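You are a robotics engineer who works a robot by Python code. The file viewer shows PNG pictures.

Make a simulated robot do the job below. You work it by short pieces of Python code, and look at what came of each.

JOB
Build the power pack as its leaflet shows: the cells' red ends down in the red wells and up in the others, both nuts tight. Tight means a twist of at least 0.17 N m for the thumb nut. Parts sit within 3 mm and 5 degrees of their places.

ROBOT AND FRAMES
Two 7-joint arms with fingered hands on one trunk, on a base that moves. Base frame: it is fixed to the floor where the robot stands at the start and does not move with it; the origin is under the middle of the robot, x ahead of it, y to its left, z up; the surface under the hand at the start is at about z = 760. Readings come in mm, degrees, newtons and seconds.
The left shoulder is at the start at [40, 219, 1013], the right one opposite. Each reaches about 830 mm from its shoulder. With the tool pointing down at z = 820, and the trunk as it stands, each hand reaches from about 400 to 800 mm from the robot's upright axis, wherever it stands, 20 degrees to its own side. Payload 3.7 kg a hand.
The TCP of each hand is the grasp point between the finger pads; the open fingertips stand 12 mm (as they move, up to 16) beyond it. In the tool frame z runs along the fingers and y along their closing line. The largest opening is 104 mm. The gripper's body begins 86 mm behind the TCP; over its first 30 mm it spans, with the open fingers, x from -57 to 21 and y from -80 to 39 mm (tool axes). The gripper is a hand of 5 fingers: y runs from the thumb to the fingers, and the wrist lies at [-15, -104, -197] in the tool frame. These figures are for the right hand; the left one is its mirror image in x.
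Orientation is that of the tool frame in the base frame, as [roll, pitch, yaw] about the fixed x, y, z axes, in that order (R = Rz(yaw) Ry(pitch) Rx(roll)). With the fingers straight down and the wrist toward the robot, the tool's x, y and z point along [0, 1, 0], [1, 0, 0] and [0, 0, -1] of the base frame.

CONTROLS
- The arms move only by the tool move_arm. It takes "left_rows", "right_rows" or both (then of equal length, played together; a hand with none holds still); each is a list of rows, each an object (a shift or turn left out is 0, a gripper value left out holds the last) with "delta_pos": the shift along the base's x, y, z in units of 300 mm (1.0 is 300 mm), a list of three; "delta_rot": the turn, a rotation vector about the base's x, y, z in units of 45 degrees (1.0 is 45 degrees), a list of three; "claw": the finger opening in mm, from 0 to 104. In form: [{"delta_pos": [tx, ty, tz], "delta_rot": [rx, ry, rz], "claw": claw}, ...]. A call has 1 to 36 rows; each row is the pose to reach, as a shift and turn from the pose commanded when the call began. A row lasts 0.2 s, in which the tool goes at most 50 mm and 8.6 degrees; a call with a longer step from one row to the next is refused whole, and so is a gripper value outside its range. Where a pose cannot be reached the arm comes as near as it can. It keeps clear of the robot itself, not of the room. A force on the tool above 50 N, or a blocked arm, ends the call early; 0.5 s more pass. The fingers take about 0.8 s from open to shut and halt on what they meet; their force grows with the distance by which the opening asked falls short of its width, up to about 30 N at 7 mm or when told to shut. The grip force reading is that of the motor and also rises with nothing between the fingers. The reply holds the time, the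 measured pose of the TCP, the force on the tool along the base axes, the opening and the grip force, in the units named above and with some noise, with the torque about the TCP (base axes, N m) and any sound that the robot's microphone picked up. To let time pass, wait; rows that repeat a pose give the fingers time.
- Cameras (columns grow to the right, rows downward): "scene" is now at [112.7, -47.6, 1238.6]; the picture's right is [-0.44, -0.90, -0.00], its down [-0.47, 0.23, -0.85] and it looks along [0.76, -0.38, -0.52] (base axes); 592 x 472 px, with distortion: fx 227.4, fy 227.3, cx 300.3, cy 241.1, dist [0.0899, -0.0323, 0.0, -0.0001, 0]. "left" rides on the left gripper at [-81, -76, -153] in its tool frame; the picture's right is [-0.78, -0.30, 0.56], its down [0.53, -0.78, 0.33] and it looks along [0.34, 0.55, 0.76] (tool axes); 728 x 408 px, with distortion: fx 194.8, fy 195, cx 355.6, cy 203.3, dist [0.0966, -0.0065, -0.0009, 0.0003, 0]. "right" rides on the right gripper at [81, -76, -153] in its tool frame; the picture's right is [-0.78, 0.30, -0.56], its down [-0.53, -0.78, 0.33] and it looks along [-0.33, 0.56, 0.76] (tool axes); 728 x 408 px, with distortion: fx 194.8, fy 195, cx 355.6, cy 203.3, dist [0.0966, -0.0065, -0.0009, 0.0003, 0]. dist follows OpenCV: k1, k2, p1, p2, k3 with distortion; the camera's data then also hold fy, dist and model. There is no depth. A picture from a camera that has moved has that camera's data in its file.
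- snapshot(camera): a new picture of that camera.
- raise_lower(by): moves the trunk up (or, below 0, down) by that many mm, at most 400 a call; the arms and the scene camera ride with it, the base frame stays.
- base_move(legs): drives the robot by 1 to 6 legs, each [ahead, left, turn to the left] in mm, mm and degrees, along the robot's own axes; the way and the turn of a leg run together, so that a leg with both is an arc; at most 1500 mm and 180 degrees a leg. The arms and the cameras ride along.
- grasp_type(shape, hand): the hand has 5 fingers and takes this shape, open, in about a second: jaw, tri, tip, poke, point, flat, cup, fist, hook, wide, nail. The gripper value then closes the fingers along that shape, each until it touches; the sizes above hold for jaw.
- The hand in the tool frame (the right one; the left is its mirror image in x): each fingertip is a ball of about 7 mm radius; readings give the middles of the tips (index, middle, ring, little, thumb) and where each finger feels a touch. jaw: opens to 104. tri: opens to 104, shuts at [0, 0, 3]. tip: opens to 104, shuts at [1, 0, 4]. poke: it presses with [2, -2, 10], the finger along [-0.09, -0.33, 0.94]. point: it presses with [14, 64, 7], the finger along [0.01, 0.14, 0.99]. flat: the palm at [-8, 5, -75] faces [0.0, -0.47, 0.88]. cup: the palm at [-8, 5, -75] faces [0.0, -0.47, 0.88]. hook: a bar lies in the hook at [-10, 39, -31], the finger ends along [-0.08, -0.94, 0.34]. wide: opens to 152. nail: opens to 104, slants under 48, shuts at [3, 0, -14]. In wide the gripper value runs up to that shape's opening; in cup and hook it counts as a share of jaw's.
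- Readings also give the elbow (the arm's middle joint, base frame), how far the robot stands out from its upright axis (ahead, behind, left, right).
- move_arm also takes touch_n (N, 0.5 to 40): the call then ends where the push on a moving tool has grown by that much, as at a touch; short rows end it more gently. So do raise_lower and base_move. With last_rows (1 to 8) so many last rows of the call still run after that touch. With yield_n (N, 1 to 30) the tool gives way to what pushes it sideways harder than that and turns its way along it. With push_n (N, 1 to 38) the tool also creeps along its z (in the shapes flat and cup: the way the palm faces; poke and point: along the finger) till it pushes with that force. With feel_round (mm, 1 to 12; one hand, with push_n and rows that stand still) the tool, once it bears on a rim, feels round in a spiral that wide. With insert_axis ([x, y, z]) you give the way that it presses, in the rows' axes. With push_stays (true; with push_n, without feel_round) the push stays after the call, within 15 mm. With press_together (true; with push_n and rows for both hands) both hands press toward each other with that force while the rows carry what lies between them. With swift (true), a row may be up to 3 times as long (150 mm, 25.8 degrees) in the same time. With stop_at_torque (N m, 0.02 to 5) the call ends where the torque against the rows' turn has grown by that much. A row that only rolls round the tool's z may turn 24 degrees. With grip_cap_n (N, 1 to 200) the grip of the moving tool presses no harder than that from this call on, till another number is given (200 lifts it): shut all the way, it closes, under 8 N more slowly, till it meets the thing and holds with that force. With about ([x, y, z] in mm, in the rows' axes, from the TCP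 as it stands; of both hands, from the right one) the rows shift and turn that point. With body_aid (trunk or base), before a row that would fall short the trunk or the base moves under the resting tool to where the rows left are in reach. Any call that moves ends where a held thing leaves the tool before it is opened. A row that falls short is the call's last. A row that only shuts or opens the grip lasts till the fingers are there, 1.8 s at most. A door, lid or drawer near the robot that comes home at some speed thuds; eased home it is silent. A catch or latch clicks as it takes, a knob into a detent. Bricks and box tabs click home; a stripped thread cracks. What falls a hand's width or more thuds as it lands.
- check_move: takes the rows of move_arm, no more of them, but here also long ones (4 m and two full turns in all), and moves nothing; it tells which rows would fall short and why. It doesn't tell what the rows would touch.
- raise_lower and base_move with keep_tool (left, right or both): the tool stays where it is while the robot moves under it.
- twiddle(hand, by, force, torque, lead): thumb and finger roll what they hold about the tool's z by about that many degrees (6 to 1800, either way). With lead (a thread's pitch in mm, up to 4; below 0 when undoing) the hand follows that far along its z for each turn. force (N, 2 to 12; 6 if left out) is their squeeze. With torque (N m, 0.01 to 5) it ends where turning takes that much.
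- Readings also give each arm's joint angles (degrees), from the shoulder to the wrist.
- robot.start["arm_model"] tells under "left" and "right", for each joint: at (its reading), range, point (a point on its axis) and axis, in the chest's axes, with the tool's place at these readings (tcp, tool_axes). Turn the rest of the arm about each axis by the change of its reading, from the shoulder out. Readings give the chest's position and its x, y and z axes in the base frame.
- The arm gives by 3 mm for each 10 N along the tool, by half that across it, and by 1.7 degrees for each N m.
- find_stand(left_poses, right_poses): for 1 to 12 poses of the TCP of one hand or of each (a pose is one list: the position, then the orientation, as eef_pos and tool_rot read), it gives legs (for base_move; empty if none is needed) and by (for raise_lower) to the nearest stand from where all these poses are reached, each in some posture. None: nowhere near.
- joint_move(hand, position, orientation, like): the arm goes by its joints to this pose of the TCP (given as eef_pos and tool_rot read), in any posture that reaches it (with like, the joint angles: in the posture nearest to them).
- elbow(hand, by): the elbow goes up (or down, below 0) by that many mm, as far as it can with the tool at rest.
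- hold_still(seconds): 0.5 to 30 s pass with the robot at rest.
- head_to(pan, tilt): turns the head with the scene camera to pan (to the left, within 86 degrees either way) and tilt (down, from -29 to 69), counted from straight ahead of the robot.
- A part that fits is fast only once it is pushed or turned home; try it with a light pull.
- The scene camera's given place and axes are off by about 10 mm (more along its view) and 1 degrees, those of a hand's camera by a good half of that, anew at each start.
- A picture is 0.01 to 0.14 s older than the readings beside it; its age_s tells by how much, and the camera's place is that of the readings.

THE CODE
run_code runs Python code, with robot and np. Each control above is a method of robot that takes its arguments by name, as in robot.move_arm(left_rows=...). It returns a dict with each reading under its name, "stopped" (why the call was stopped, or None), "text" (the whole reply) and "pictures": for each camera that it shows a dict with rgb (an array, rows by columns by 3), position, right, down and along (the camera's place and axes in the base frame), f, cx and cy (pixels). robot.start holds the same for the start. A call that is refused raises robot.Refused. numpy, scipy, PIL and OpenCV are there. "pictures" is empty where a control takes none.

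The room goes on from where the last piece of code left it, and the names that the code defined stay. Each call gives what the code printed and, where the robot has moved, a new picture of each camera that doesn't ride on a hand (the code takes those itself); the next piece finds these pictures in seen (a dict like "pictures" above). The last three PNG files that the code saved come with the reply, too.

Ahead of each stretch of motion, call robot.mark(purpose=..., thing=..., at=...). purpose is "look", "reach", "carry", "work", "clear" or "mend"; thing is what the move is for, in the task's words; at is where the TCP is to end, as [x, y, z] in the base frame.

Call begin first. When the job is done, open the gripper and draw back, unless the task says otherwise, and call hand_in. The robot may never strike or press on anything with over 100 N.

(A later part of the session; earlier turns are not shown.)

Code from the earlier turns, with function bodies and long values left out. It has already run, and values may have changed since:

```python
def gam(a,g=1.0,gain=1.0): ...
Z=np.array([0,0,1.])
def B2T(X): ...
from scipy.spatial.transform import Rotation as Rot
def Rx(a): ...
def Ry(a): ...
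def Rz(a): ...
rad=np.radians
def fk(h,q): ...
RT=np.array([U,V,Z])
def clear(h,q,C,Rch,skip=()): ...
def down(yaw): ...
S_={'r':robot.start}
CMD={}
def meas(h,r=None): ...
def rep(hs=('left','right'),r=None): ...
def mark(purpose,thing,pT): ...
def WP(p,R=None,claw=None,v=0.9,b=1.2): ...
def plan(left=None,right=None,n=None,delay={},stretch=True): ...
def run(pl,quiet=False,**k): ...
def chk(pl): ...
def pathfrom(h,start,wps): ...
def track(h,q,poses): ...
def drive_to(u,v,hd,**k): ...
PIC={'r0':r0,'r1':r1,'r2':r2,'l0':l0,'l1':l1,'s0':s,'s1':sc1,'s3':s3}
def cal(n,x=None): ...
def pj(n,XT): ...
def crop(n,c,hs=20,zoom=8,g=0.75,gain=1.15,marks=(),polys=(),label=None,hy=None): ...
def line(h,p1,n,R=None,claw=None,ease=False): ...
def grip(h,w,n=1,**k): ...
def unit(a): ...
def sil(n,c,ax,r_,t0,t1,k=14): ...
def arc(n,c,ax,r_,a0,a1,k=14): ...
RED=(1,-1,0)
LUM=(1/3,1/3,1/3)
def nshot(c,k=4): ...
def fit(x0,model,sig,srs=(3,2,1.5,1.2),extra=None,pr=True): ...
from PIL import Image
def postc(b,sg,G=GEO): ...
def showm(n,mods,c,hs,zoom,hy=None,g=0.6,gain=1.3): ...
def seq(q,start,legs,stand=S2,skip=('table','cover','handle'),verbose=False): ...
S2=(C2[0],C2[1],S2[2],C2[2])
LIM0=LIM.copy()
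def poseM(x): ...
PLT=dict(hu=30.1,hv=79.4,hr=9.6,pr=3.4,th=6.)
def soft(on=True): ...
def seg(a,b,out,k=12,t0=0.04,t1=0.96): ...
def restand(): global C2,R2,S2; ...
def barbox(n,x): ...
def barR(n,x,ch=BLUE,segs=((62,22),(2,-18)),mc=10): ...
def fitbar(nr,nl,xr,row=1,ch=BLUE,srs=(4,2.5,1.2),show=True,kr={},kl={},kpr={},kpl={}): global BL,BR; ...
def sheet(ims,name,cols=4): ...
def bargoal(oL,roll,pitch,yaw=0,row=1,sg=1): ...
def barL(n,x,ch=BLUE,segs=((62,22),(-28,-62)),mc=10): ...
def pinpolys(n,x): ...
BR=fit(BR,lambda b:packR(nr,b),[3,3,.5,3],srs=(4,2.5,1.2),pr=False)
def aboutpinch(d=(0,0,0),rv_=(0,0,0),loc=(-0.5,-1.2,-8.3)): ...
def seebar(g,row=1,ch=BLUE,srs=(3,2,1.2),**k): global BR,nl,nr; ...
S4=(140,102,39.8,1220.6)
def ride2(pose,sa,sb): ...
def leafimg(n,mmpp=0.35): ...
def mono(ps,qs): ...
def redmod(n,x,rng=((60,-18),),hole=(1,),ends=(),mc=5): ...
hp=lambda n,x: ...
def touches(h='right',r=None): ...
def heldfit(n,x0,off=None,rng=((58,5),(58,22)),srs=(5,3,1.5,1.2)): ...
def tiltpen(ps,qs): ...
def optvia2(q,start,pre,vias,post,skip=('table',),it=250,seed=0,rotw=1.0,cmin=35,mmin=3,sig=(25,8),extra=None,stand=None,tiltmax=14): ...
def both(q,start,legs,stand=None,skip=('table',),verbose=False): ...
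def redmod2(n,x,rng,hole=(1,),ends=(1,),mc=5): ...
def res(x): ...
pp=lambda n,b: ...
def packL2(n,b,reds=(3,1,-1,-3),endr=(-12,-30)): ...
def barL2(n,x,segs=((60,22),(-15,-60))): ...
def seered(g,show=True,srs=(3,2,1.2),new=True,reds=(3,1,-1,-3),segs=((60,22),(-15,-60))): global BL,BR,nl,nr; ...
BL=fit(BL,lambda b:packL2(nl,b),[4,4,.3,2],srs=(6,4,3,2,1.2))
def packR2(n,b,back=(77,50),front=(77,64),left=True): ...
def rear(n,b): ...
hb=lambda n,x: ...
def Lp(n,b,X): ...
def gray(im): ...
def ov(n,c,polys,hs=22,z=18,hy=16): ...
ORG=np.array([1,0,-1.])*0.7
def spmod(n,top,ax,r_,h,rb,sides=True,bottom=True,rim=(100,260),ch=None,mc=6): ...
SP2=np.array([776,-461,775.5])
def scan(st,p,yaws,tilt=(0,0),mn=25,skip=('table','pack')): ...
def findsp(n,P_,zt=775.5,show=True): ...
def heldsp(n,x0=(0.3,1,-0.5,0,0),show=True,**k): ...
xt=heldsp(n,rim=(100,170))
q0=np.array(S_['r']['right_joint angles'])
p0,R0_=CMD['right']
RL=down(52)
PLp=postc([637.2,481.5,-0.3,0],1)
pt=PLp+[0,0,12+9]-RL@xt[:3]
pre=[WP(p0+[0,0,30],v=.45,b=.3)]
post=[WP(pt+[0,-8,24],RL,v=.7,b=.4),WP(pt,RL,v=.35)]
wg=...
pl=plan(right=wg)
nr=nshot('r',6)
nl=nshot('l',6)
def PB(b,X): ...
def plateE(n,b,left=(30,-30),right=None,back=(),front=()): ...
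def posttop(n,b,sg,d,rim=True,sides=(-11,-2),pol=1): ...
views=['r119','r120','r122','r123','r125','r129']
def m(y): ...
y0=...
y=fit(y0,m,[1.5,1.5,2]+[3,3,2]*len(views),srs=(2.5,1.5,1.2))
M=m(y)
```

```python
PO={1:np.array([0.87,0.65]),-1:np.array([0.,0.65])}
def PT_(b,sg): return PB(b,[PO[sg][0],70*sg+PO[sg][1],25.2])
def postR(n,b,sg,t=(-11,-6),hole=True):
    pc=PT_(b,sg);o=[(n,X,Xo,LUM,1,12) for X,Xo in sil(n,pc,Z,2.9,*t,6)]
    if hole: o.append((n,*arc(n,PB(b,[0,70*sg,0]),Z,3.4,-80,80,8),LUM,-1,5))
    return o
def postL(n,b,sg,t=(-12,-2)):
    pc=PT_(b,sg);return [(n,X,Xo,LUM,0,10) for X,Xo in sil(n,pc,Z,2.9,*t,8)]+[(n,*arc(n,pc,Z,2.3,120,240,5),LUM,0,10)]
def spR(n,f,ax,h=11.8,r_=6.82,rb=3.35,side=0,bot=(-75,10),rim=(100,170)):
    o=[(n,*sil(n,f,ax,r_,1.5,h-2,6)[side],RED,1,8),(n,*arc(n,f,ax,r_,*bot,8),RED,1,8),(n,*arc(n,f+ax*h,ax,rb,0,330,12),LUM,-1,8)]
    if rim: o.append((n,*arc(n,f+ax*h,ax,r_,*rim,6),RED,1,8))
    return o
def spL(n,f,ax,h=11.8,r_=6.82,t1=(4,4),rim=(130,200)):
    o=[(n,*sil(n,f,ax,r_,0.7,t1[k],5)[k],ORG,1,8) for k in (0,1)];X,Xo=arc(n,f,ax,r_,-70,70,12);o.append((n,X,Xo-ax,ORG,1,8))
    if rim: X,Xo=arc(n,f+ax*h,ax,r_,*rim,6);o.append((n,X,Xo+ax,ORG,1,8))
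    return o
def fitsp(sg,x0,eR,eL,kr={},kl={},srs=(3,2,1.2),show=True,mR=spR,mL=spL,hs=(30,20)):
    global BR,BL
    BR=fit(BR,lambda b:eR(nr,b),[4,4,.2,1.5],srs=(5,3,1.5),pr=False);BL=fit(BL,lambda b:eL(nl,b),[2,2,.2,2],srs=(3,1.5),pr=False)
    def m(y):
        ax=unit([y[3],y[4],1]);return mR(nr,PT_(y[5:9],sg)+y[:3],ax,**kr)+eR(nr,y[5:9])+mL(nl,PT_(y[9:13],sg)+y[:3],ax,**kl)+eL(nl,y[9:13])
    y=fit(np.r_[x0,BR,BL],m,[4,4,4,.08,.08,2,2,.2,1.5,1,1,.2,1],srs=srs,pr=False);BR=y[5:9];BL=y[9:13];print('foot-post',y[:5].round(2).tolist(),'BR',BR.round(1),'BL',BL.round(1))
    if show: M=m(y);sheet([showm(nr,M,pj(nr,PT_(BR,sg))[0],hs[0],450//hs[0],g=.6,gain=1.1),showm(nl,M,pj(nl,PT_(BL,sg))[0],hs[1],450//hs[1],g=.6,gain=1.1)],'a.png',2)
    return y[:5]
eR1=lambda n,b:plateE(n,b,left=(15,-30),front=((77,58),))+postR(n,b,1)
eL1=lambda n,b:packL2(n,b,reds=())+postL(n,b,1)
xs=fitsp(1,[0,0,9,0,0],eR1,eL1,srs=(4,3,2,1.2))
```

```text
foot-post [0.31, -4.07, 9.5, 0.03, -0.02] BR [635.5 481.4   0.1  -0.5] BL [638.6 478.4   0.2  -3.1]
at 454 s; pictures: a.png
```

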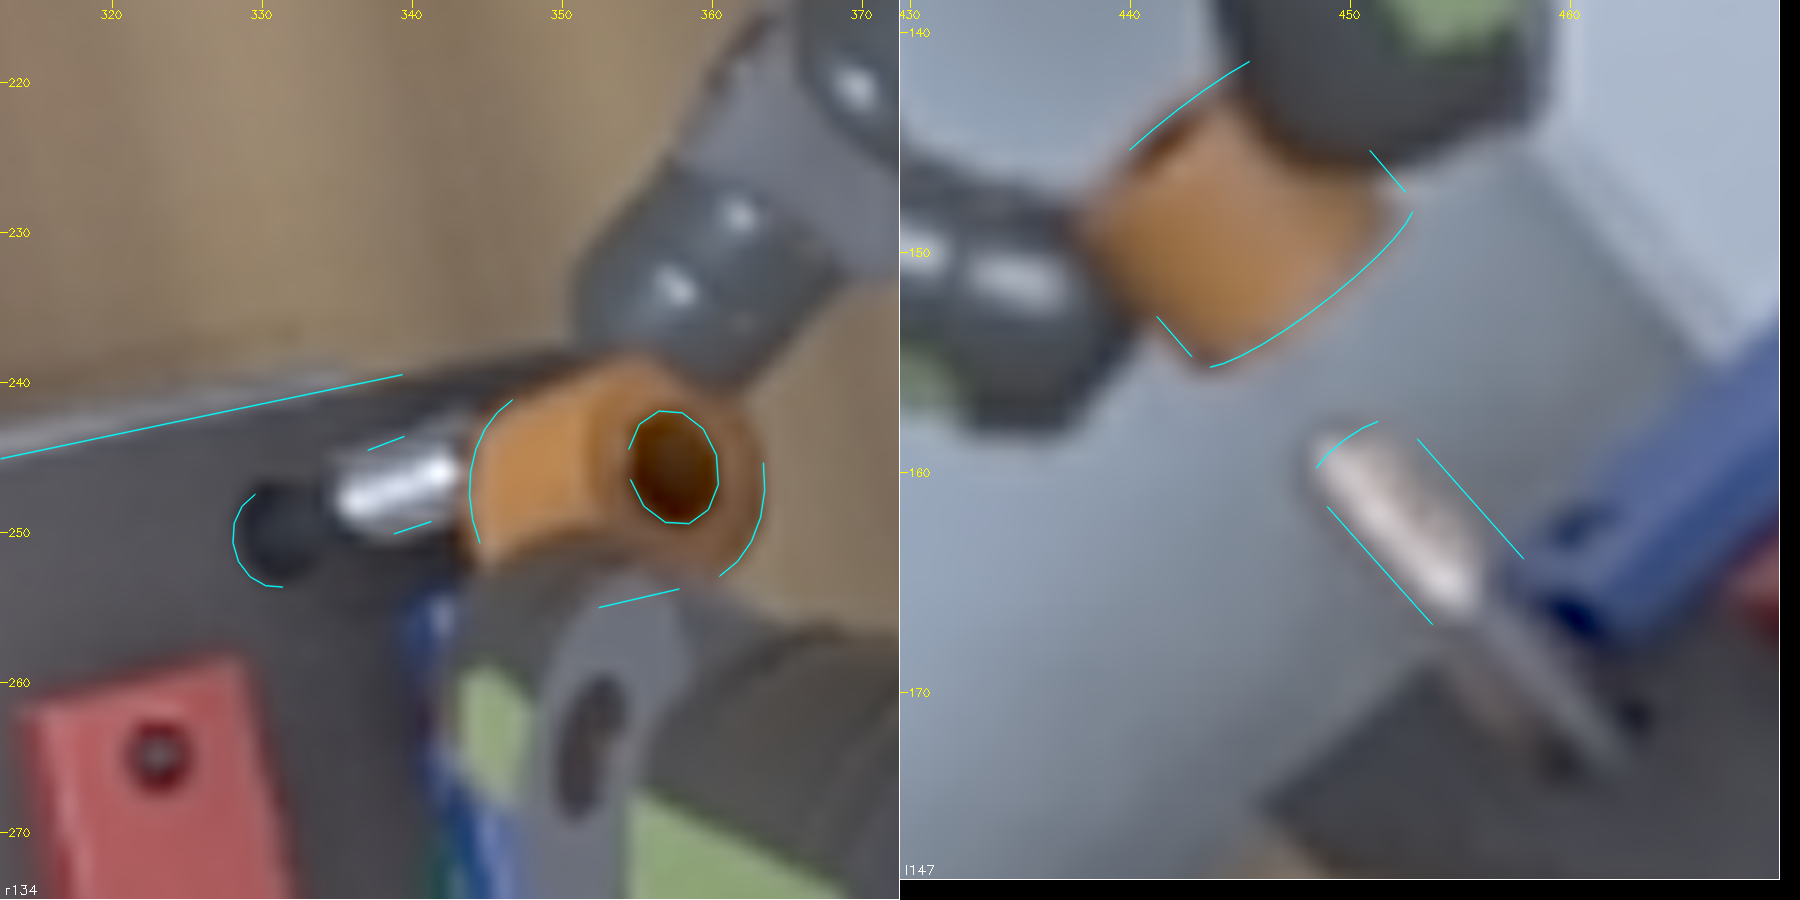

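```python
xs=fitsp(1,xs,eR1,eL1,kr=dict(side=1),show=False)
r=run(line('right',CMD['right'][0]+[-xs[0],-xs[1],2.8-xs[2]],2,ease=True))
nr=nshot('r',6);nl=nshot('l',6);eR1=lambda n,b:plateE(n,b,left=(10,-30),front=((77,58),))+postR(n,b,1,t=(-12,-9))
xs=fitsp(1,[0,0,2.8,xs[3],xs[4]],eR1,eL1,kr=dict(side=1))
```

```text
foot-post [0.07, -4.41, 9.56, 0.05, 0.01] BR [635.3 481.4  -0.   -0.4] BL [638.4 478.6   0.3  -3. ]
t 454.2 chest [ 142.8  143.3 1218. ] hd 39.9 ['right_touch: [[0.8, 5.3, 4.2], -, -, -, [-0.1, -6.9, 3.3]]', "right joints allow a turn about the tool's z of: [50.0, -50.0]"]
  right [639.8 552.5 875.8] err [ 0.2 -2.6  1. ] [-0.1 -0.1  0. ] F [-0.5  0.1  0.5] w 9.3 g 6.4 | q [72, 8, -86, 57, 48, -54, 48] phi 81 clr 64 pack15
foot-post [0.46, -0.65, 2.1, 0.06, 0.02] BR [636.8 481.8  -0.1  -0.7] BL [638.3 478.8   0.2  -2.8]
at 454 s; pictures: scene, a.png
```

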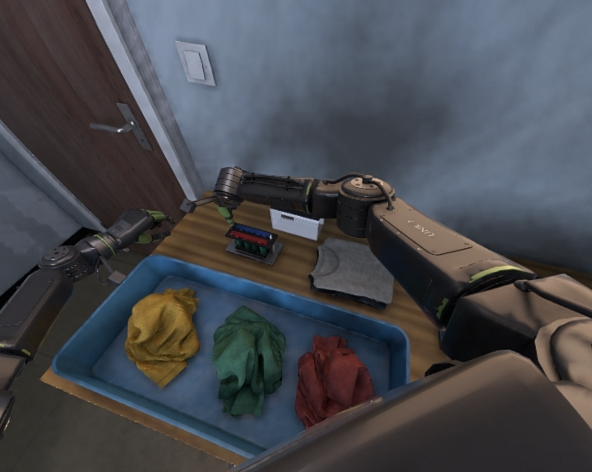

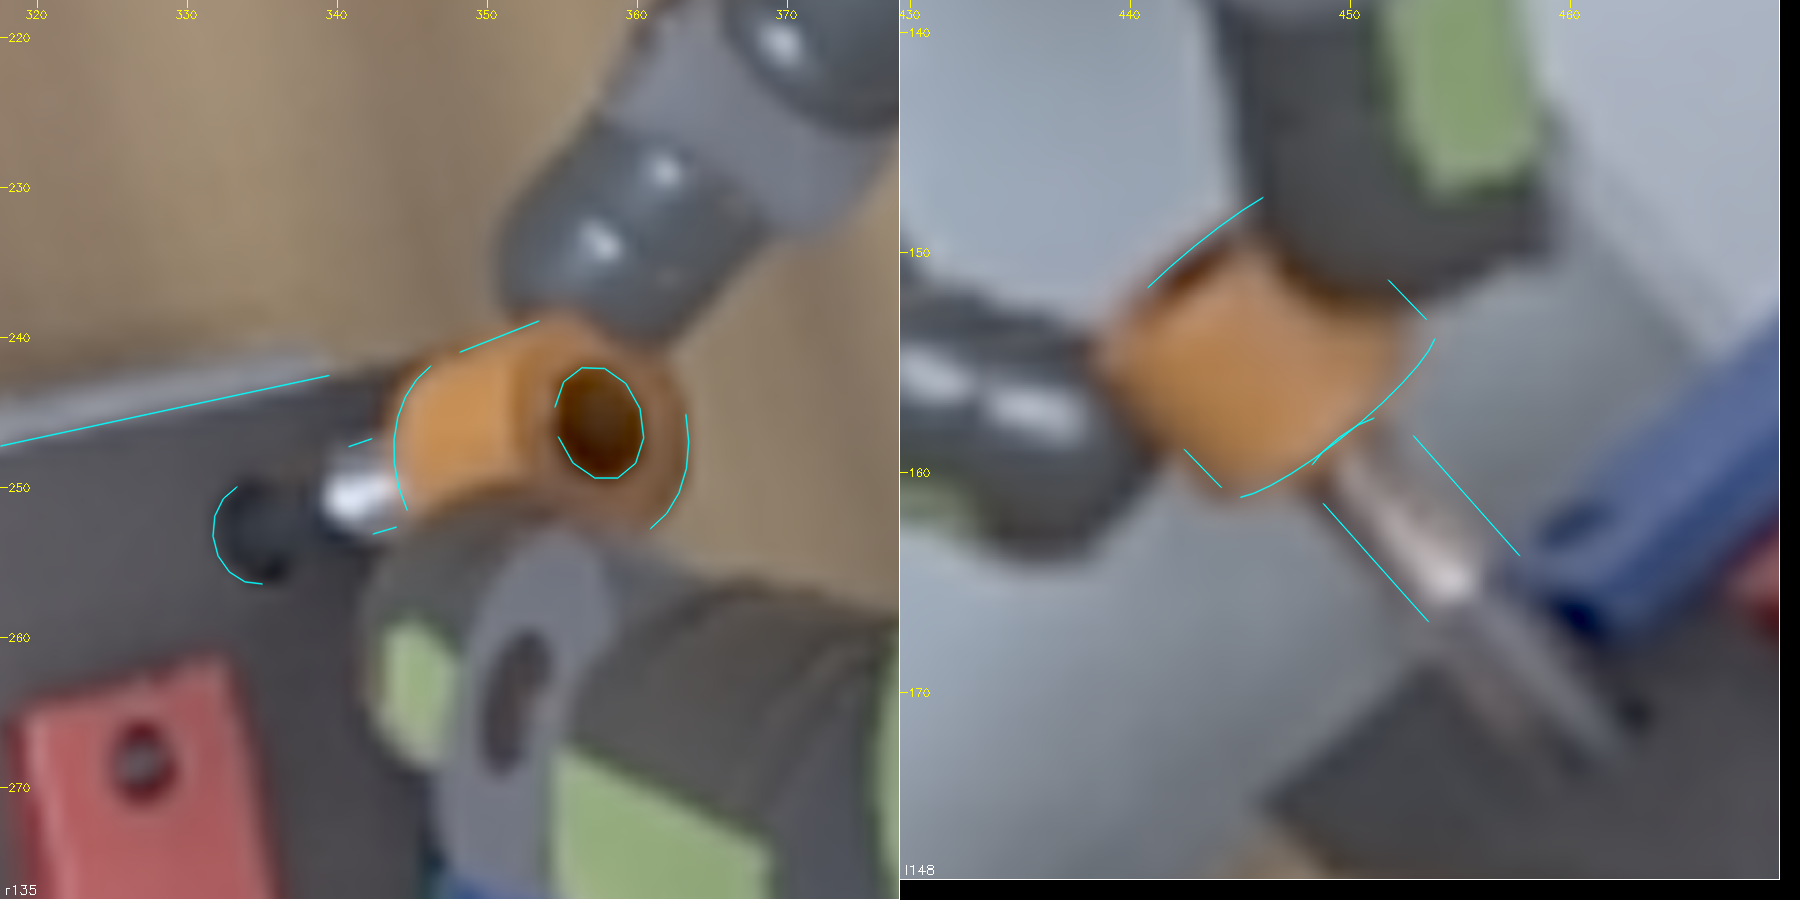

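```python
p0,R0_=CMD['right'];o=np.array([-xs[0]-0.1,-xs[1]+0.1,0]);z0=meas('right')[0][2]
r=run({'right':[(p0+o+[0,0,z],R0_,None) for z in (-0.6,-3.2,-7,-12,-17,-21.5)]},touch_n=2.5);print('depth',z0-meas('right')[0][2]-xs[2],touches())
nr=nshot('r',6);nl=nshot('l',6)
sheet([crop(nr,pj(nr,PLp)[0],40,11,hy=37,g=0.55),crop(nl,pj(nl,PLp-[0,0,10])[0],30,15,hy=27,g=0.55)],'a.png',2)
```

```text
t 455.9 chest [ 142.6  143.1 1218. ] hd 39.9 ['right_touch: [[1.0, 5.3, 4.4], -, -, -, [-0.6, -7.9, 2.9]]', "right joints allow a turn about the tool's z of: [50.0, -40.0]"]
  right [639.  555.3 854.7] err [ 0.1 -0.5  1.4] [-0.1 -0.1  0. ] F [-0.3 -0.7  0.6] w 9.2 g 5.7 | q [70, 7, -86, 54, 46, -51, 47] phi 80 clr 43 pack15
depth 18.99623746190306 [array([1. , 5.3, 4.4]), array([-0.6, -7.9,  2.9])]
at 456 s; pictures: scene, a.png
```

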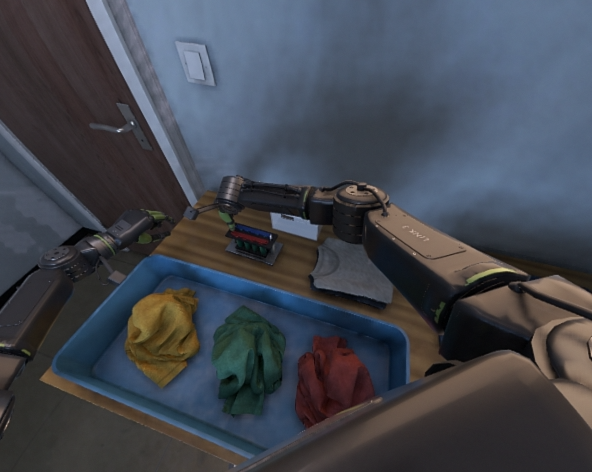

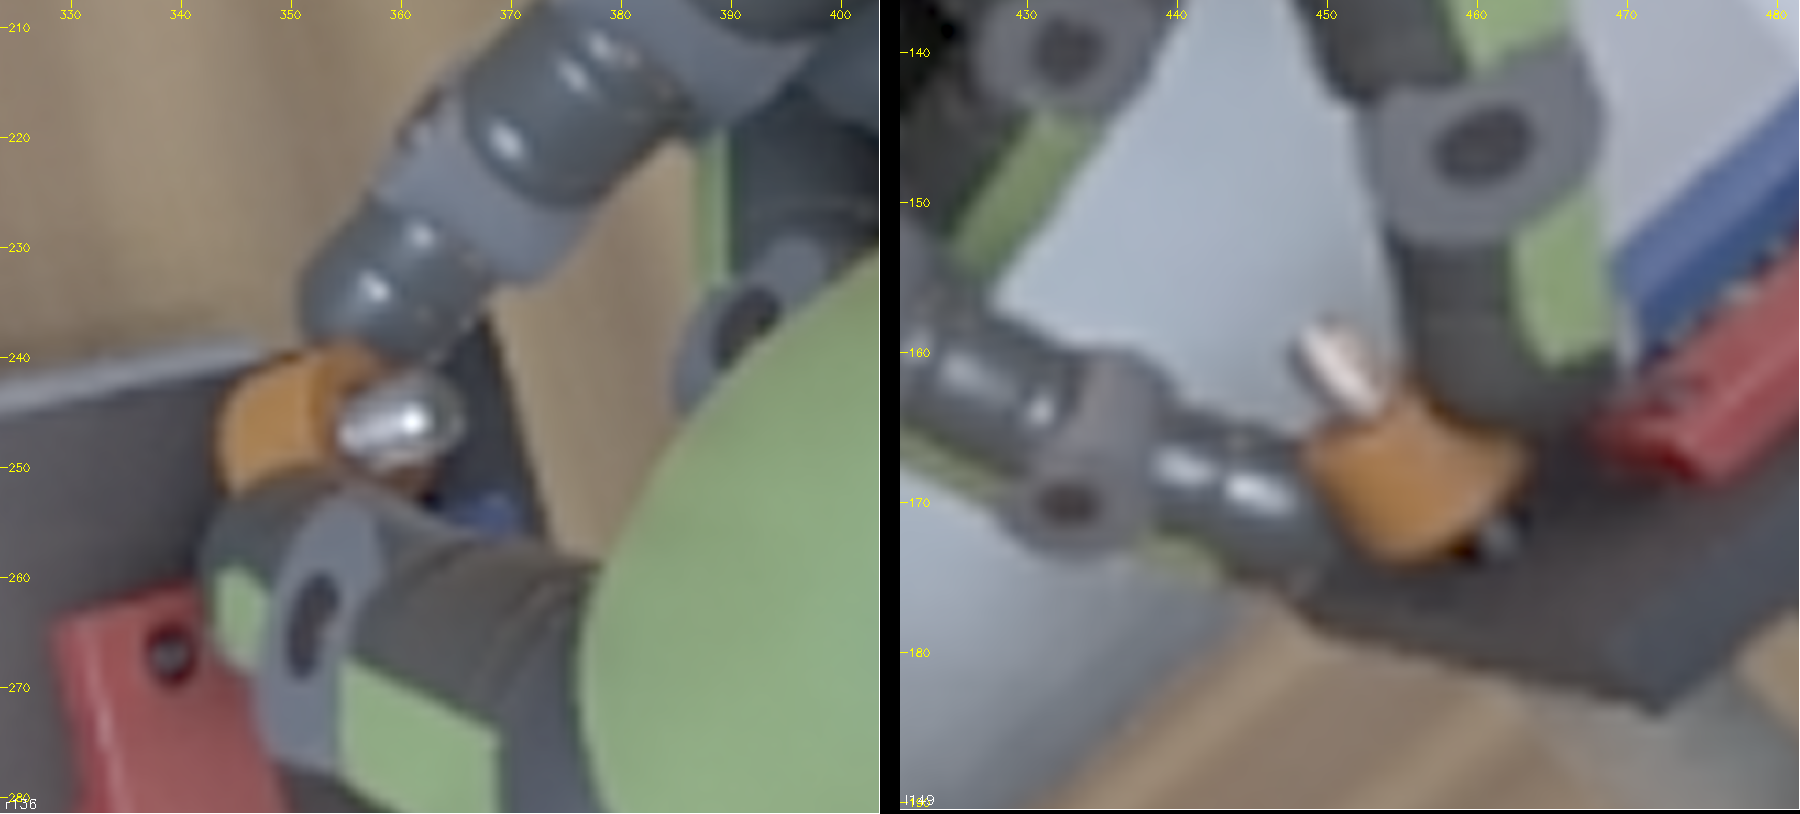

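```python
q0=np.array(S_['r']['right_joint angles']);p0,R0_=CMD['right']
up=[WP(p0,R0_,20,v=.5,b=.0),WP(p0+[0,0,42],R0_,v=.55,b=.3),WP((640,430,905),down(10),24)]
qu,stu=seq(q0,CMD['right'],[('up',up)],stand=S2,skip=('table','pack'))
def quick(q,start,w,stand,skip=('table',)):
    ps=pathfrom('right',start,w);C=np.array([stand[0],stand[1],stand[3]],float);Rch=Rz(rad(stand[2]));poses=[(Rch.T@(a[0]-C),Rch.T@a[1]) for a in ps];o=[]
    for s_ in (False,True):
        soft(s_);qs=np.array(track('right',q,poses));cs=[clear('right',a,C,Rch,skip)[0] for a in qs];mm=np.minimum(qs-LIM0[:,0],LIM0[:,1]-qs).min()
        er=max(np.linalg.norm(fk('right',a)[0]-b[0]) for a,b in zip(qs,poses));dq=np.abs(np.diff(np.r_[[q],qs],axis=0)).max();o.append((min(cs),mm,er,dq,qs[-1]))
    return o
for st in (S2,S4):
    s0=ride2(stu,S2,st);print('stand',st[1])
    for y in (-70,-55,-40):
        for ty in (-12,0,12):
            for tx in (0,8):
                R=down(y)@Ry(rad(ty))@Rx(rad(tx));w=[WP((690,50,890),down(y*0.6)),WP(SP2+[-5,20,60],R,b=.6),WP(SP2,R,v=.5)]
                o=quick(qu,s0,w,st)
                if max(a[2] for a in o)<1.5 and min(a[0] for a in o)>20: print(y,ty,tx,[('%.0f m%.0f dq%.0f'%(a[0],a[1],a[3]),np.round(a[4]).astype(int).tolist()) for a in o])
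```

```text
up       sim right 10 rows: clr 107 cover15 @0 lim 18@9 err 0.1 dq 10 end [71, 21, -84, 86, 35, -91, 95] phi 79
stand 141.50052485001606
-70 0 0 [('26 m9 dq18', [25, 76, -104, 24, 124, -28, 65]), ('26 m9 dq18', [25, 76, -104, 24, 124, -28, 65])]
-70 12 0 [('58 m9 dq24', [22, 82, -107, 37, 130, -10, 72]), ('58 m9 dq24', [22, 82, -107, 37, 130, -10, 72])]
-70 12 8 [('52 m3 dq49', [5, 74, -83, 17, 160, -27, 33]), ('52 m9 dq31', [1, 74, -72, 17, 151, -28, 35])]
-55 -12 0 [('29 m13 dq17', [25, 72, -101, 17, 121, -30, 46]), ('29 m13 dq17', [25, 72, -101, 17, 121, -30, 46])]
-55 0 0 [('53 m13 dq27', [22, 79, -107, 29, 144, -16, 38]), ('53 m13 dq27', [22, 79, -107, 29, 144, -16, 38])]
-55 0 8 [('43 m5 dq41', [13, 72, -95, 12, 159, -29, 20]), ('44 m10 dq38', [12, 74, -91, 16, 153, -27, 23])]
-40 -12 0 [('63 m16 dq22', [24, 79, -105, 29, 131, -16, 29]), ('63 m16 dq22', [24, 79, -105, 29, 131, -16, 29])]
-40 12 0 [('31 m3 dq32', [5, 68, -144, 8, 87, 33, 144]), ('44 m8 dq30', [9, 70, -139, 13, 82, 32, 140])]
stand 102
-70 0 0 [('26 m8 dq11', [33, 82, -102, 42, 92, -29, 92]), ('26 m8 dq11', [35, 82, -106, 42, 93, -29, 92])]
-70 12 0 [('43 m8 dq10', [31, 86, -108, 50, 76, -14, 120]), ('44 m8 dq10', [35, 86, -112, 50, 76, -14, 120])]
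-70 12 8 [('38 m8 dq24', [31, 84, -112, 41, 145, -15, 54]), ('39 m8 dq24', [34, 84, -116, 41, 147, -15, 53])]
-55 -12 0 [('29 m12 dq12', [34, 80, -102, 39, 90, -31, 73]), ('29 m12 dq12', [34, 80, -102, 39, 90, -31, 73])]
-55 0 0 [('44 m12 dq11', [33, 85, -108, 46, 95, -16, 81]), ('44 m12 dq11', [33, 85, -108, 46, 95, -16, 81])]
-55 0 8 [('41 m12 dq22', [31, 80, -109, 32, 144, -24, 35]), ('41 m12 dq22', [31, 80, -109, 32, 144, -24, 35])]
-55 12 0 [('34 m12 dq14', [22, 86, -105, 48, 39, 0, 149]), ('34 m12 dq14', [22, 86, -105, 48, 39, 0, 149])]
-40 -12 0 [('47 m16 dq11', [35, 84, -108, 45, 87, -18, 68]), ('47 m16 dq11', [35, 84, -108, 45, 87, -18, 68])]
-40 -12 8 [('45 m16 dq17', [32, 79, -105, 30, 126, -27, 29]), ('45 m16 dq17', [32, 79, -105, 30, 126, -27, 29])]
-40 0 0 [('35 m16 dq32', [20, 85, -99, 45, 142, -5, 23]), ('35 m16 dq32', [20, 85, -99, 45, 142, -5, 23])]
-40 0 8 [('36 m3 dq34', [15, 80, -92, 30, 161, -23, 2]), ('36 m10 dq35', [9, 80, -81, 30, 154, -23, 5])]
-40 12 0 [('28 m1 dq28', [42, 80, -146, 40, 83, 21, 112]), ('28 m8 dq27', [38, 81, -139, 40, 80, 20, 112])]
at 456 s; pictures: none, as the robot has not moved
```

```python
mark('clear','orange spacer',(640,430,905))
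grip('right',21)
r=run(plan(right=[WP(p0+[0,0,42],R0_,v=.55,b=.3),WP((640,450,905),down(15),24)]))
mark('reach','orange spacer',SP2)
r=drive_to(139,100,39.8);restand();rep(('right',))
nl=nshot('l',6);nr=nshot('r',6)
sheet([crop(nr,pj(nr,[636,482,845])[0],110,5,hy=80,g=0.55),crop(nl,pj(nl,PLp-[0,0,10])[0],30,15,hy=27,g=0.55)],'a.png',2)
q0=np.array(S_['r']['right_joint angles']);Rs2=down(-52)@Ry(rad(-8))
post=[WP(SP2+[-5,20,65],Rs2,b=.6),WP(SP2+[0,0,24],Rs2,v=.5)]
wg=optvia2(q0,CMD['right'],[],[((670,50,880),down(-30))],post,it=120,mmin=8,cmin=45,extra=lambda ps,qs:sum(max(0,895-a[0][2]) for a in ps if 370<a[0][1]<500))
both(q0,CMD['right'],[('go',wg+[WP(SP2,Rs2,v=.2)])],verbose=4);pl=plan(right=wg);chk(pl)
```

```text
t 457.2 chest [ 142.7  143.2 1218. ] hd 39.9 ['left_mean force: [0.17, -0.12, 0.18]', 'right_mean force: [0.02, -0.25, 0.25]', "right joints allow a turn about the tool's z of: [50.0, -40.0]"]
  right [639.2 555.4 854.7] err [ 0.2 -0.5  1.4] [-0.1 -0.1  0. ] F [ 1.  -0.7  0. ] w 21.0 g 0.1 | q [70, 7, -86, 54, 46, -51, 47] phi 80 clr 43 pack15
t 459.2 chest [ 141.5  141.8 1217. ] hd 39.9 ["right joints allow a turn about the tool's z of: [70.0, -140.0]"]
  right [639.7 447.9 905.1] err [-0.3 -2.1  0.1] [ 0.1 -0.2  0.1] F [-0.2  0.1 -0.1] w 24.4 g 0.1 | q [73, 20, -86, 84, 37, -86, 92] phi 81 clr 94 pack15
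t 460.7 chest [ 139.8  102.3 1217.5] hd 39.4 []
  right [640.1 404.7 905.8] err [0. 0. 0.] [0. 0. 0.] F [-1.2  0.4  0.1] w 24.4 g 0.0 | q [73, 20, -86, 84, 37, -87, 91] phi 81 clr 96 pack15
cost 27.6 [22, 'clr 43 m 13 err 0.1 dq 12 phi 153', 'clr 43 m 13 err 0.1 dq 12 phi 153'] [[681, 118, 886, 0, 0, 5]]
go          0 [641.7 393.1 905. ] [ 72  21 -86  85  37 -88  93] phi 81 95 pack15 err 0.1
    4 [664.1 234.6 894. ] [  66   42  -84  107   36 -100  111] phi 83 97 leaf1 err 0.0
    8 [689.5  63.  881.4] [ 59  68 -82 119  39 -97 121] phi 92 102 leaf1 err 0.0
    12 [ 717.2 -108.1  867.5] [ 53  91 -85 116  40 -77 116] phi 111 100 shelf5 err 0.0
    16 [ 744.8 -279.2  853.6] [ 49 102 -91  98  47 -55 106] phi 127 54 shelf5 err 0.0
    20 [ 771.9 -444.   830.4] [  44   95 -101   60   73  -34   83] phi 144 47 wall16 err 0.0
 sim right 24 rows: clr 43 wall16 @22 lim 13@6 err 0.2 dq 12 end [38, 83, -108, 44, 90, -24, 75] phi 158
go          0 [641.7 393.1 905. ] [ 72  21 -86  85  37 -88  93] phi 81 95 pack15 err 0.1
    4 [664.1 234.6 894. ] [  66   42  -84  107   36 -100  111] phi 83 97 leaf1 err 0.0
    8 [689.5  63.  881.4] [ 59  68 -82 119  39 -97 121] phi 92 102 leaf1 err 0.0
    12 [ 717.2 -108.1  867.5] [ 53  91 -85 116  40 -77 116] phi 111 100 shelf5 err 0.0
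    16 [ 744.8 -279.2  853.6] [ 49 102 -91  98  47 -55 106] phi 127 54 shelf5 err 0.0
    20 [ 771.9 -444.   830.4] [  44   95 -101   60   73  -34   83] phi 144 47 wall16 err 0.0
 sim right 24 rows: clr 43 wall16 @22 lim 7@6 err 0.2 dq 12 end [38, 83, -108, 44, 90, -24, 75] phi 158
22 rows; every row is in reach
at 461 s; pictures: scene, a.png
```

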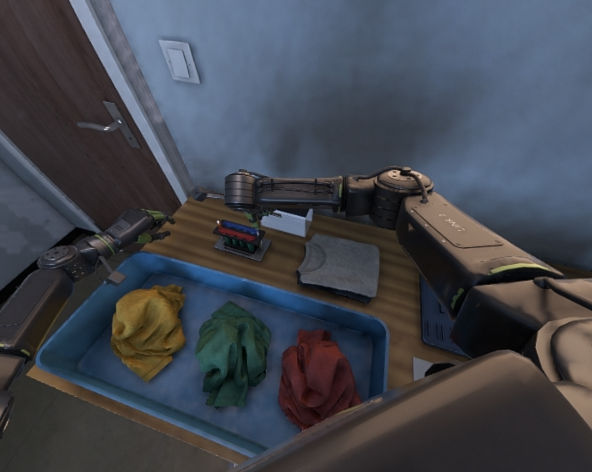

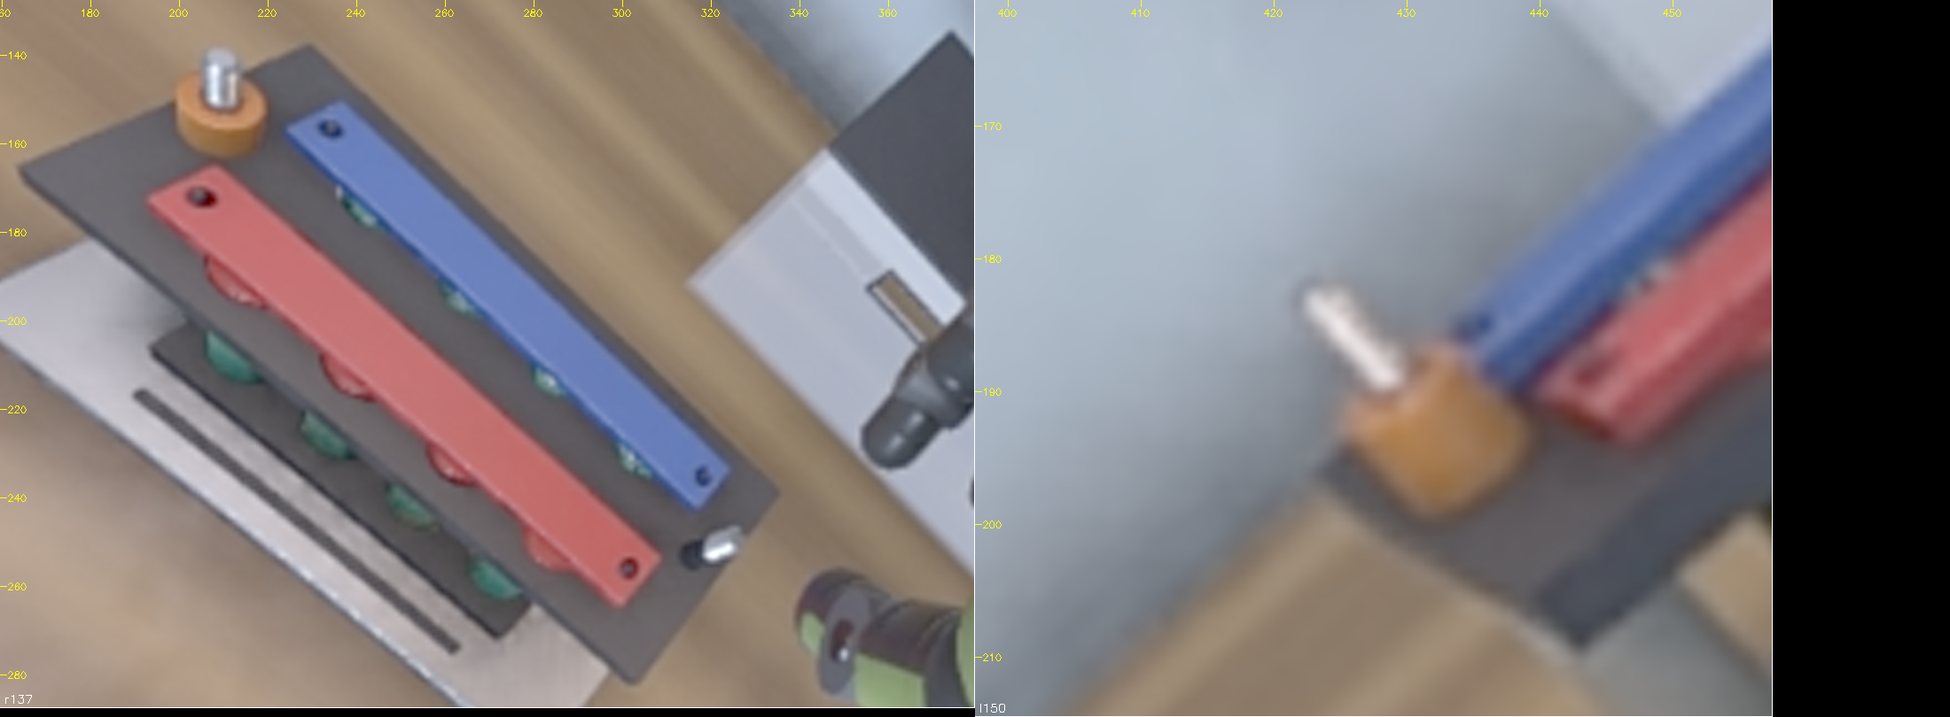

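```python
r=run(pl);n=nshot('r',6);x=findsp(n,SP2,776)
Image.fromarray(gam(np.asarray(PIC[n]['rgb'],np.float32),.7,1.2).astype(np.uint8)).resize((1456,816),Image.LANCZOS).save('b.png')
```

```text
t 466.4 chest [ 140.5   99.5 1217.6] hd 39.5 ["right joints allow a turn about the tool's z of: [40.0, -10.0]"]
  right [ 778.4 -461.2  800.8] err [ 2.4 -0.2  1.3] [-0.   0.2  0.2] F [0.3 0.3 0.4] w 24.4 g 0.0 | q [40, 88, -104, 49, 84, -28, 76] phi 152 clr 41 wall16
fit [776.91, -458.42, 6.88, 11.66, 3.31] sd [0.13, 0.18, 0.14, 0.6, 0.15] n 52/52 med 0.06
at 466 s; pictures: scene, a.png, b.png
```

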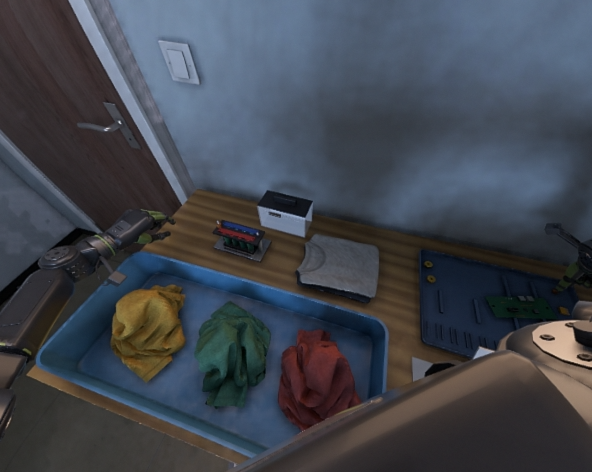

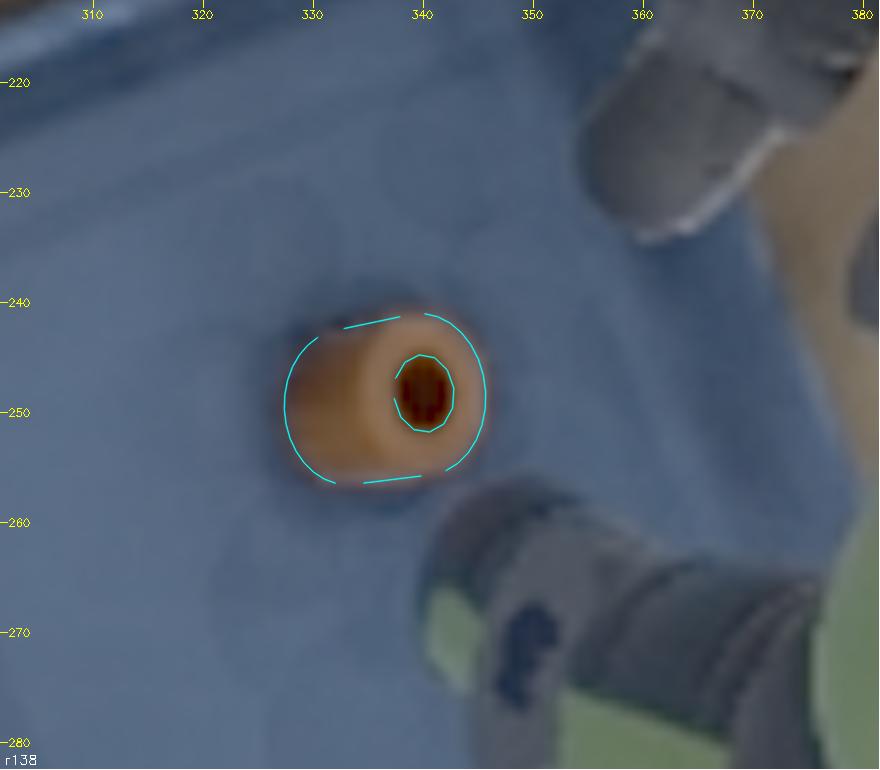

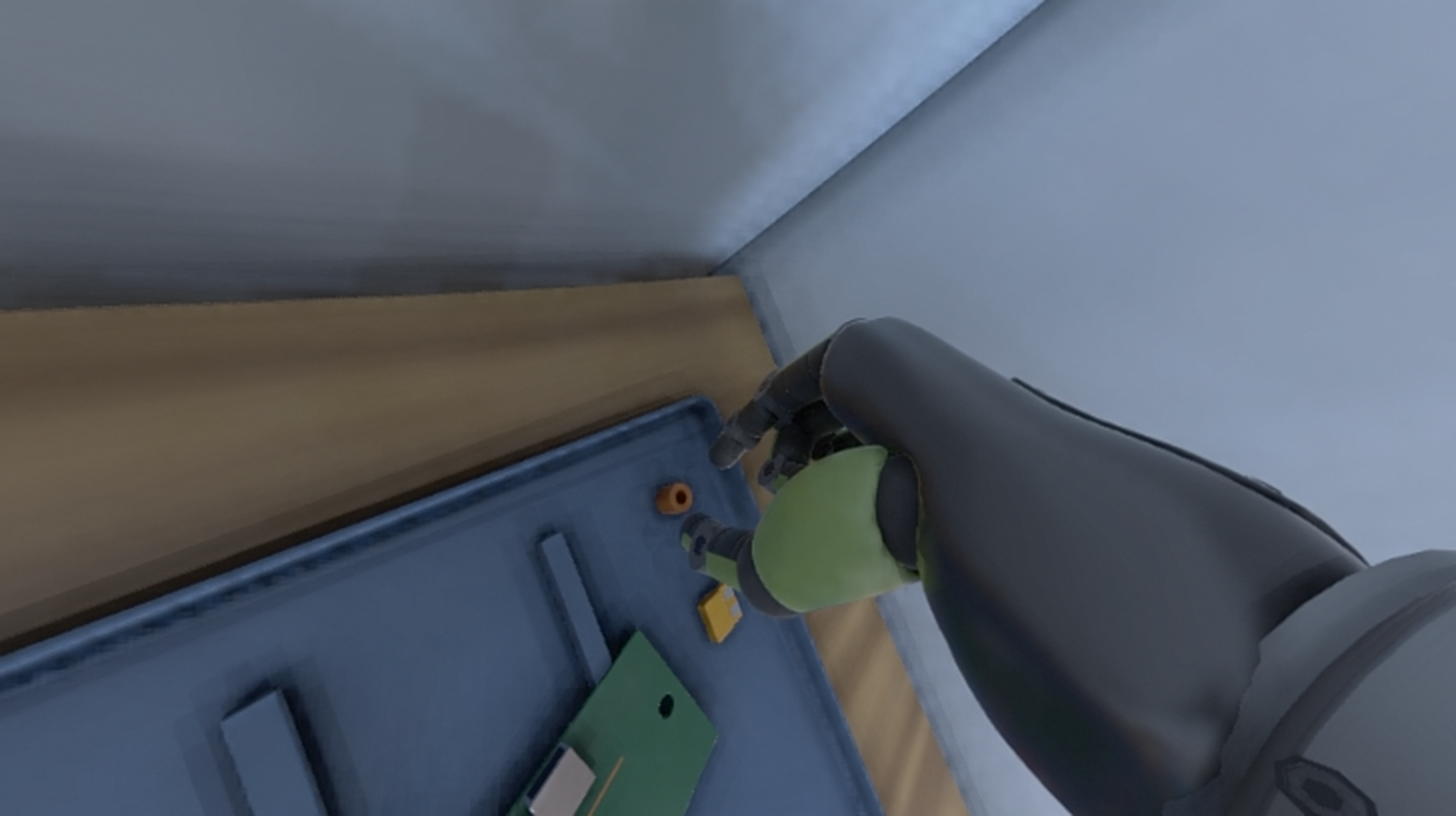

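```python
top=np.array([x[0],x[1],776.0]);g=top-[0,0,4.0]-Rs2@[1.0,0,4.0]+[0,0,1.0]
e=(CMD['right'][0]-meas('right')[0])*0.5
r=run(plan(right=[WP(g+e+[0,0,12],Rs2,v=.35,b=.1),WP(g+e,Rs2,v=.15)]),touch_n=3)
n=nshot('r',6);x=findsp(n,top,776);p,R=meas('right');d=R.T@(np.array([x[0],x[1],772])-p);print(d)
```

```text
t 467.7 chest [ 140.7   99.5 1217.5] hd 39.5 ["right joints allow a turn about the tool's z of: [30.0, -10.0]"]
  right [ 775.8 -457.5  777.1] err [0.5 1.1 0.6] [-0.1  0.3  0.2] F [ 0.2 -0.2 -0.7] w 24.4 g 0.1 | q [37, 84, -105, 46, 86, -25, 77] phi 156 clr 43 wall16
fit [776.65, -458.26, 6.8, 12.01, 3.35] sd [0.15, 0.2, 0.17, 0.98, 0.14] n 37/52 med 0.05
[0.9 1.1 5. ]
at 468 s; pictures: scene, a.png
```

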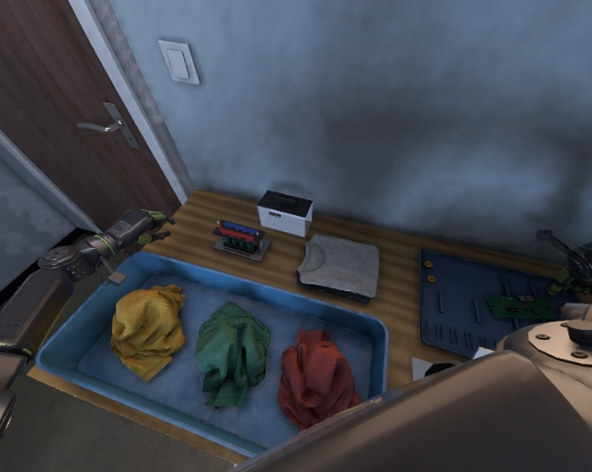

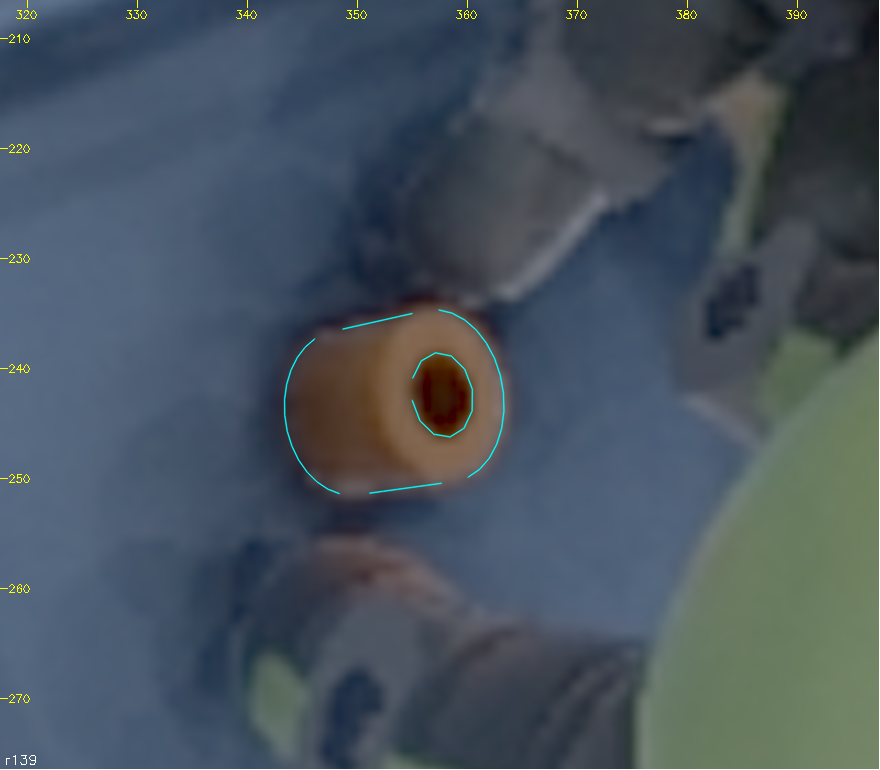

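```python
for n_ in ['r%d'%k for k in range(128,140)]:
    p,R=meas('right',PIC[n_]['read']);c=cal(n_);print(n_,(R.T@(B2T(c['position'])-p)).round(2),(R.T@RT@np.array(c['along'])).round(4).tolist())
```

```text
r128 [  77.7  -68.5 -139.9] [-0.3321, 0.5621, 0.7575]
r129 [  77.3  -68.5 -140.2] [-0.33, 0.5615, 0.7589]
r130 [  77.9  -70.7 -143.2] [-0.3329, 0.5611, 0.7579]
r131 [  77.8  -69.8 -140.9] [-0.3341, 0.5616, 0.757]
r132 [  78.8  -68.1 -142.5] [-0.3321, 0.5618, 0.7577]
r133 [  80.1  -67.6 -141. ] [-0.3342, 0.5583, 0.7593]
r134 [  79.8  -71.6 -142.9] [-0.3308, 0.5612, 0.7587]
r135 [  79.8  -70.2 -142.5] [-0.3319, 0.5616, 0.7579]
r136 [  77.8  -71.5 -140.2] [-0.3306, 0.5614, 0.7586]
r137 [  77.6  -68.9 -142.1] [-0.3325, 0.5608, 0.7583]
r138 [  78.   -70.6 -142.8] [-0.331, 0.5575, 0.7613]
r139 [  77.4  -69.4 -141.6] [-0.3306, 0.5589, 0.7605]
at 468 s; pictures: none, as the robot has not moved
```

```python
CT_p=np.mean([meas('right',PIC[k]['read'])[1].T@(B2T(cal(k)['position'])-meas('right',PIC[k]['read'])[0]) for k in ['r%d'%k for k in range(100,140)]],axis=0)
CT_R=Rot.from_matrix([meas('right',PIC[k]['read'])[1].T@RT@np.array([cal(k)[a] for a in ('right','down','along')]).T for k in ['r%d'%k for k in range(100,140)]]).mean().as_matrix();print(CT_p)
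def camtool(n):
    """tool pose implied by the picture's own camera pose"""
    c=cal(n);R=RT@np.array([c[a] for a in ('right','down','along')]).T@CT_R.T;return B2T(c['position'])-R@CT_p,R
def heldsp(n,x0=(0.3,1,-0.5,0,0),show=True,**k):
    p,R=camtool(n)
    def m(x): ax=-R@unit([x[3],x[4],1]);return spR(n,p+R@x[:3]-ax*11.8,ax,side=1,**k)
    x=fit(x0,m,[3,3,1.0,.08,.08],srs=(3,2,1.2))
    if show: sheet([showm(n,m(x),(355,245),30,14,hy=28,g=.5)],'a.png',1)
    return x
for k in ('r133','r134','r135'): heldsp(k,show=False)
p0,R0_=CMD['right'];p1=p0+R0_@[0.2,2.2,0]+[0,0,-0.3]
r=run({'right':[(p1,R0_,None),(p1,R0_,0.)]},grip_cap_n=6);print(touches())
n=nshot('r',6);a=R0_.T@Z;xt=heldsp(n,(1,-1,0,a[0]/a[2],a[1]/a[2]));print(a[0]/a[2],a[1]/a[2])
```

```text
[  78.2  -69.8 -141.6]
fit [0.39, -2.1, -0.3, -0.01, -0.0] sd [0.56, 0.5, 0.96, 0.06, 0.06] n 22/32 med 0.06
fit [0.87, -2.29, -0.34, -0.01, -0.05] sd [0.53, 0.48, 0.94, 0.03, 0.04] n 26/32 med 0.07
fit [0.82, -2.27, -0.29, -0.02, -0.04] sd [0.53, 0.47, 0.94, 0.03, 0.04] n 27/32 med 0.07
t 469.0 chest [ 140.6   99.7 1217.6] hd 39.5 ['right_touch: [[1.4, 8.1, 6.4], -, -, -, [-1.0, -6.8, 2.3]]', "right joints allow a turn about the tool's z of: [30.0, -10.0]"]
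  right [ 777.4 -459.8  777.7] err [0.5 0.4 1.6] [-0.   0.2  0.2] F [ 0.5 -0.1  3.3] w 9.4 g 5.5 | q [37, 84, -105, 44, 88, -25, 75] phi 156 clr 41 wall16
[array([1.4, 8.1, 6.4]), array([-1. , -6.8,  2.3])]
fit [0.42, -1.36, -0.0, 0.15, -0.0] sd [0.6, 0.55, 0.97, 0.06, 0.07] n 17/32 med 0.05
0.14054083470239145 7.007086386946874e-18
at 469 s; pictures: scene, a.png
```

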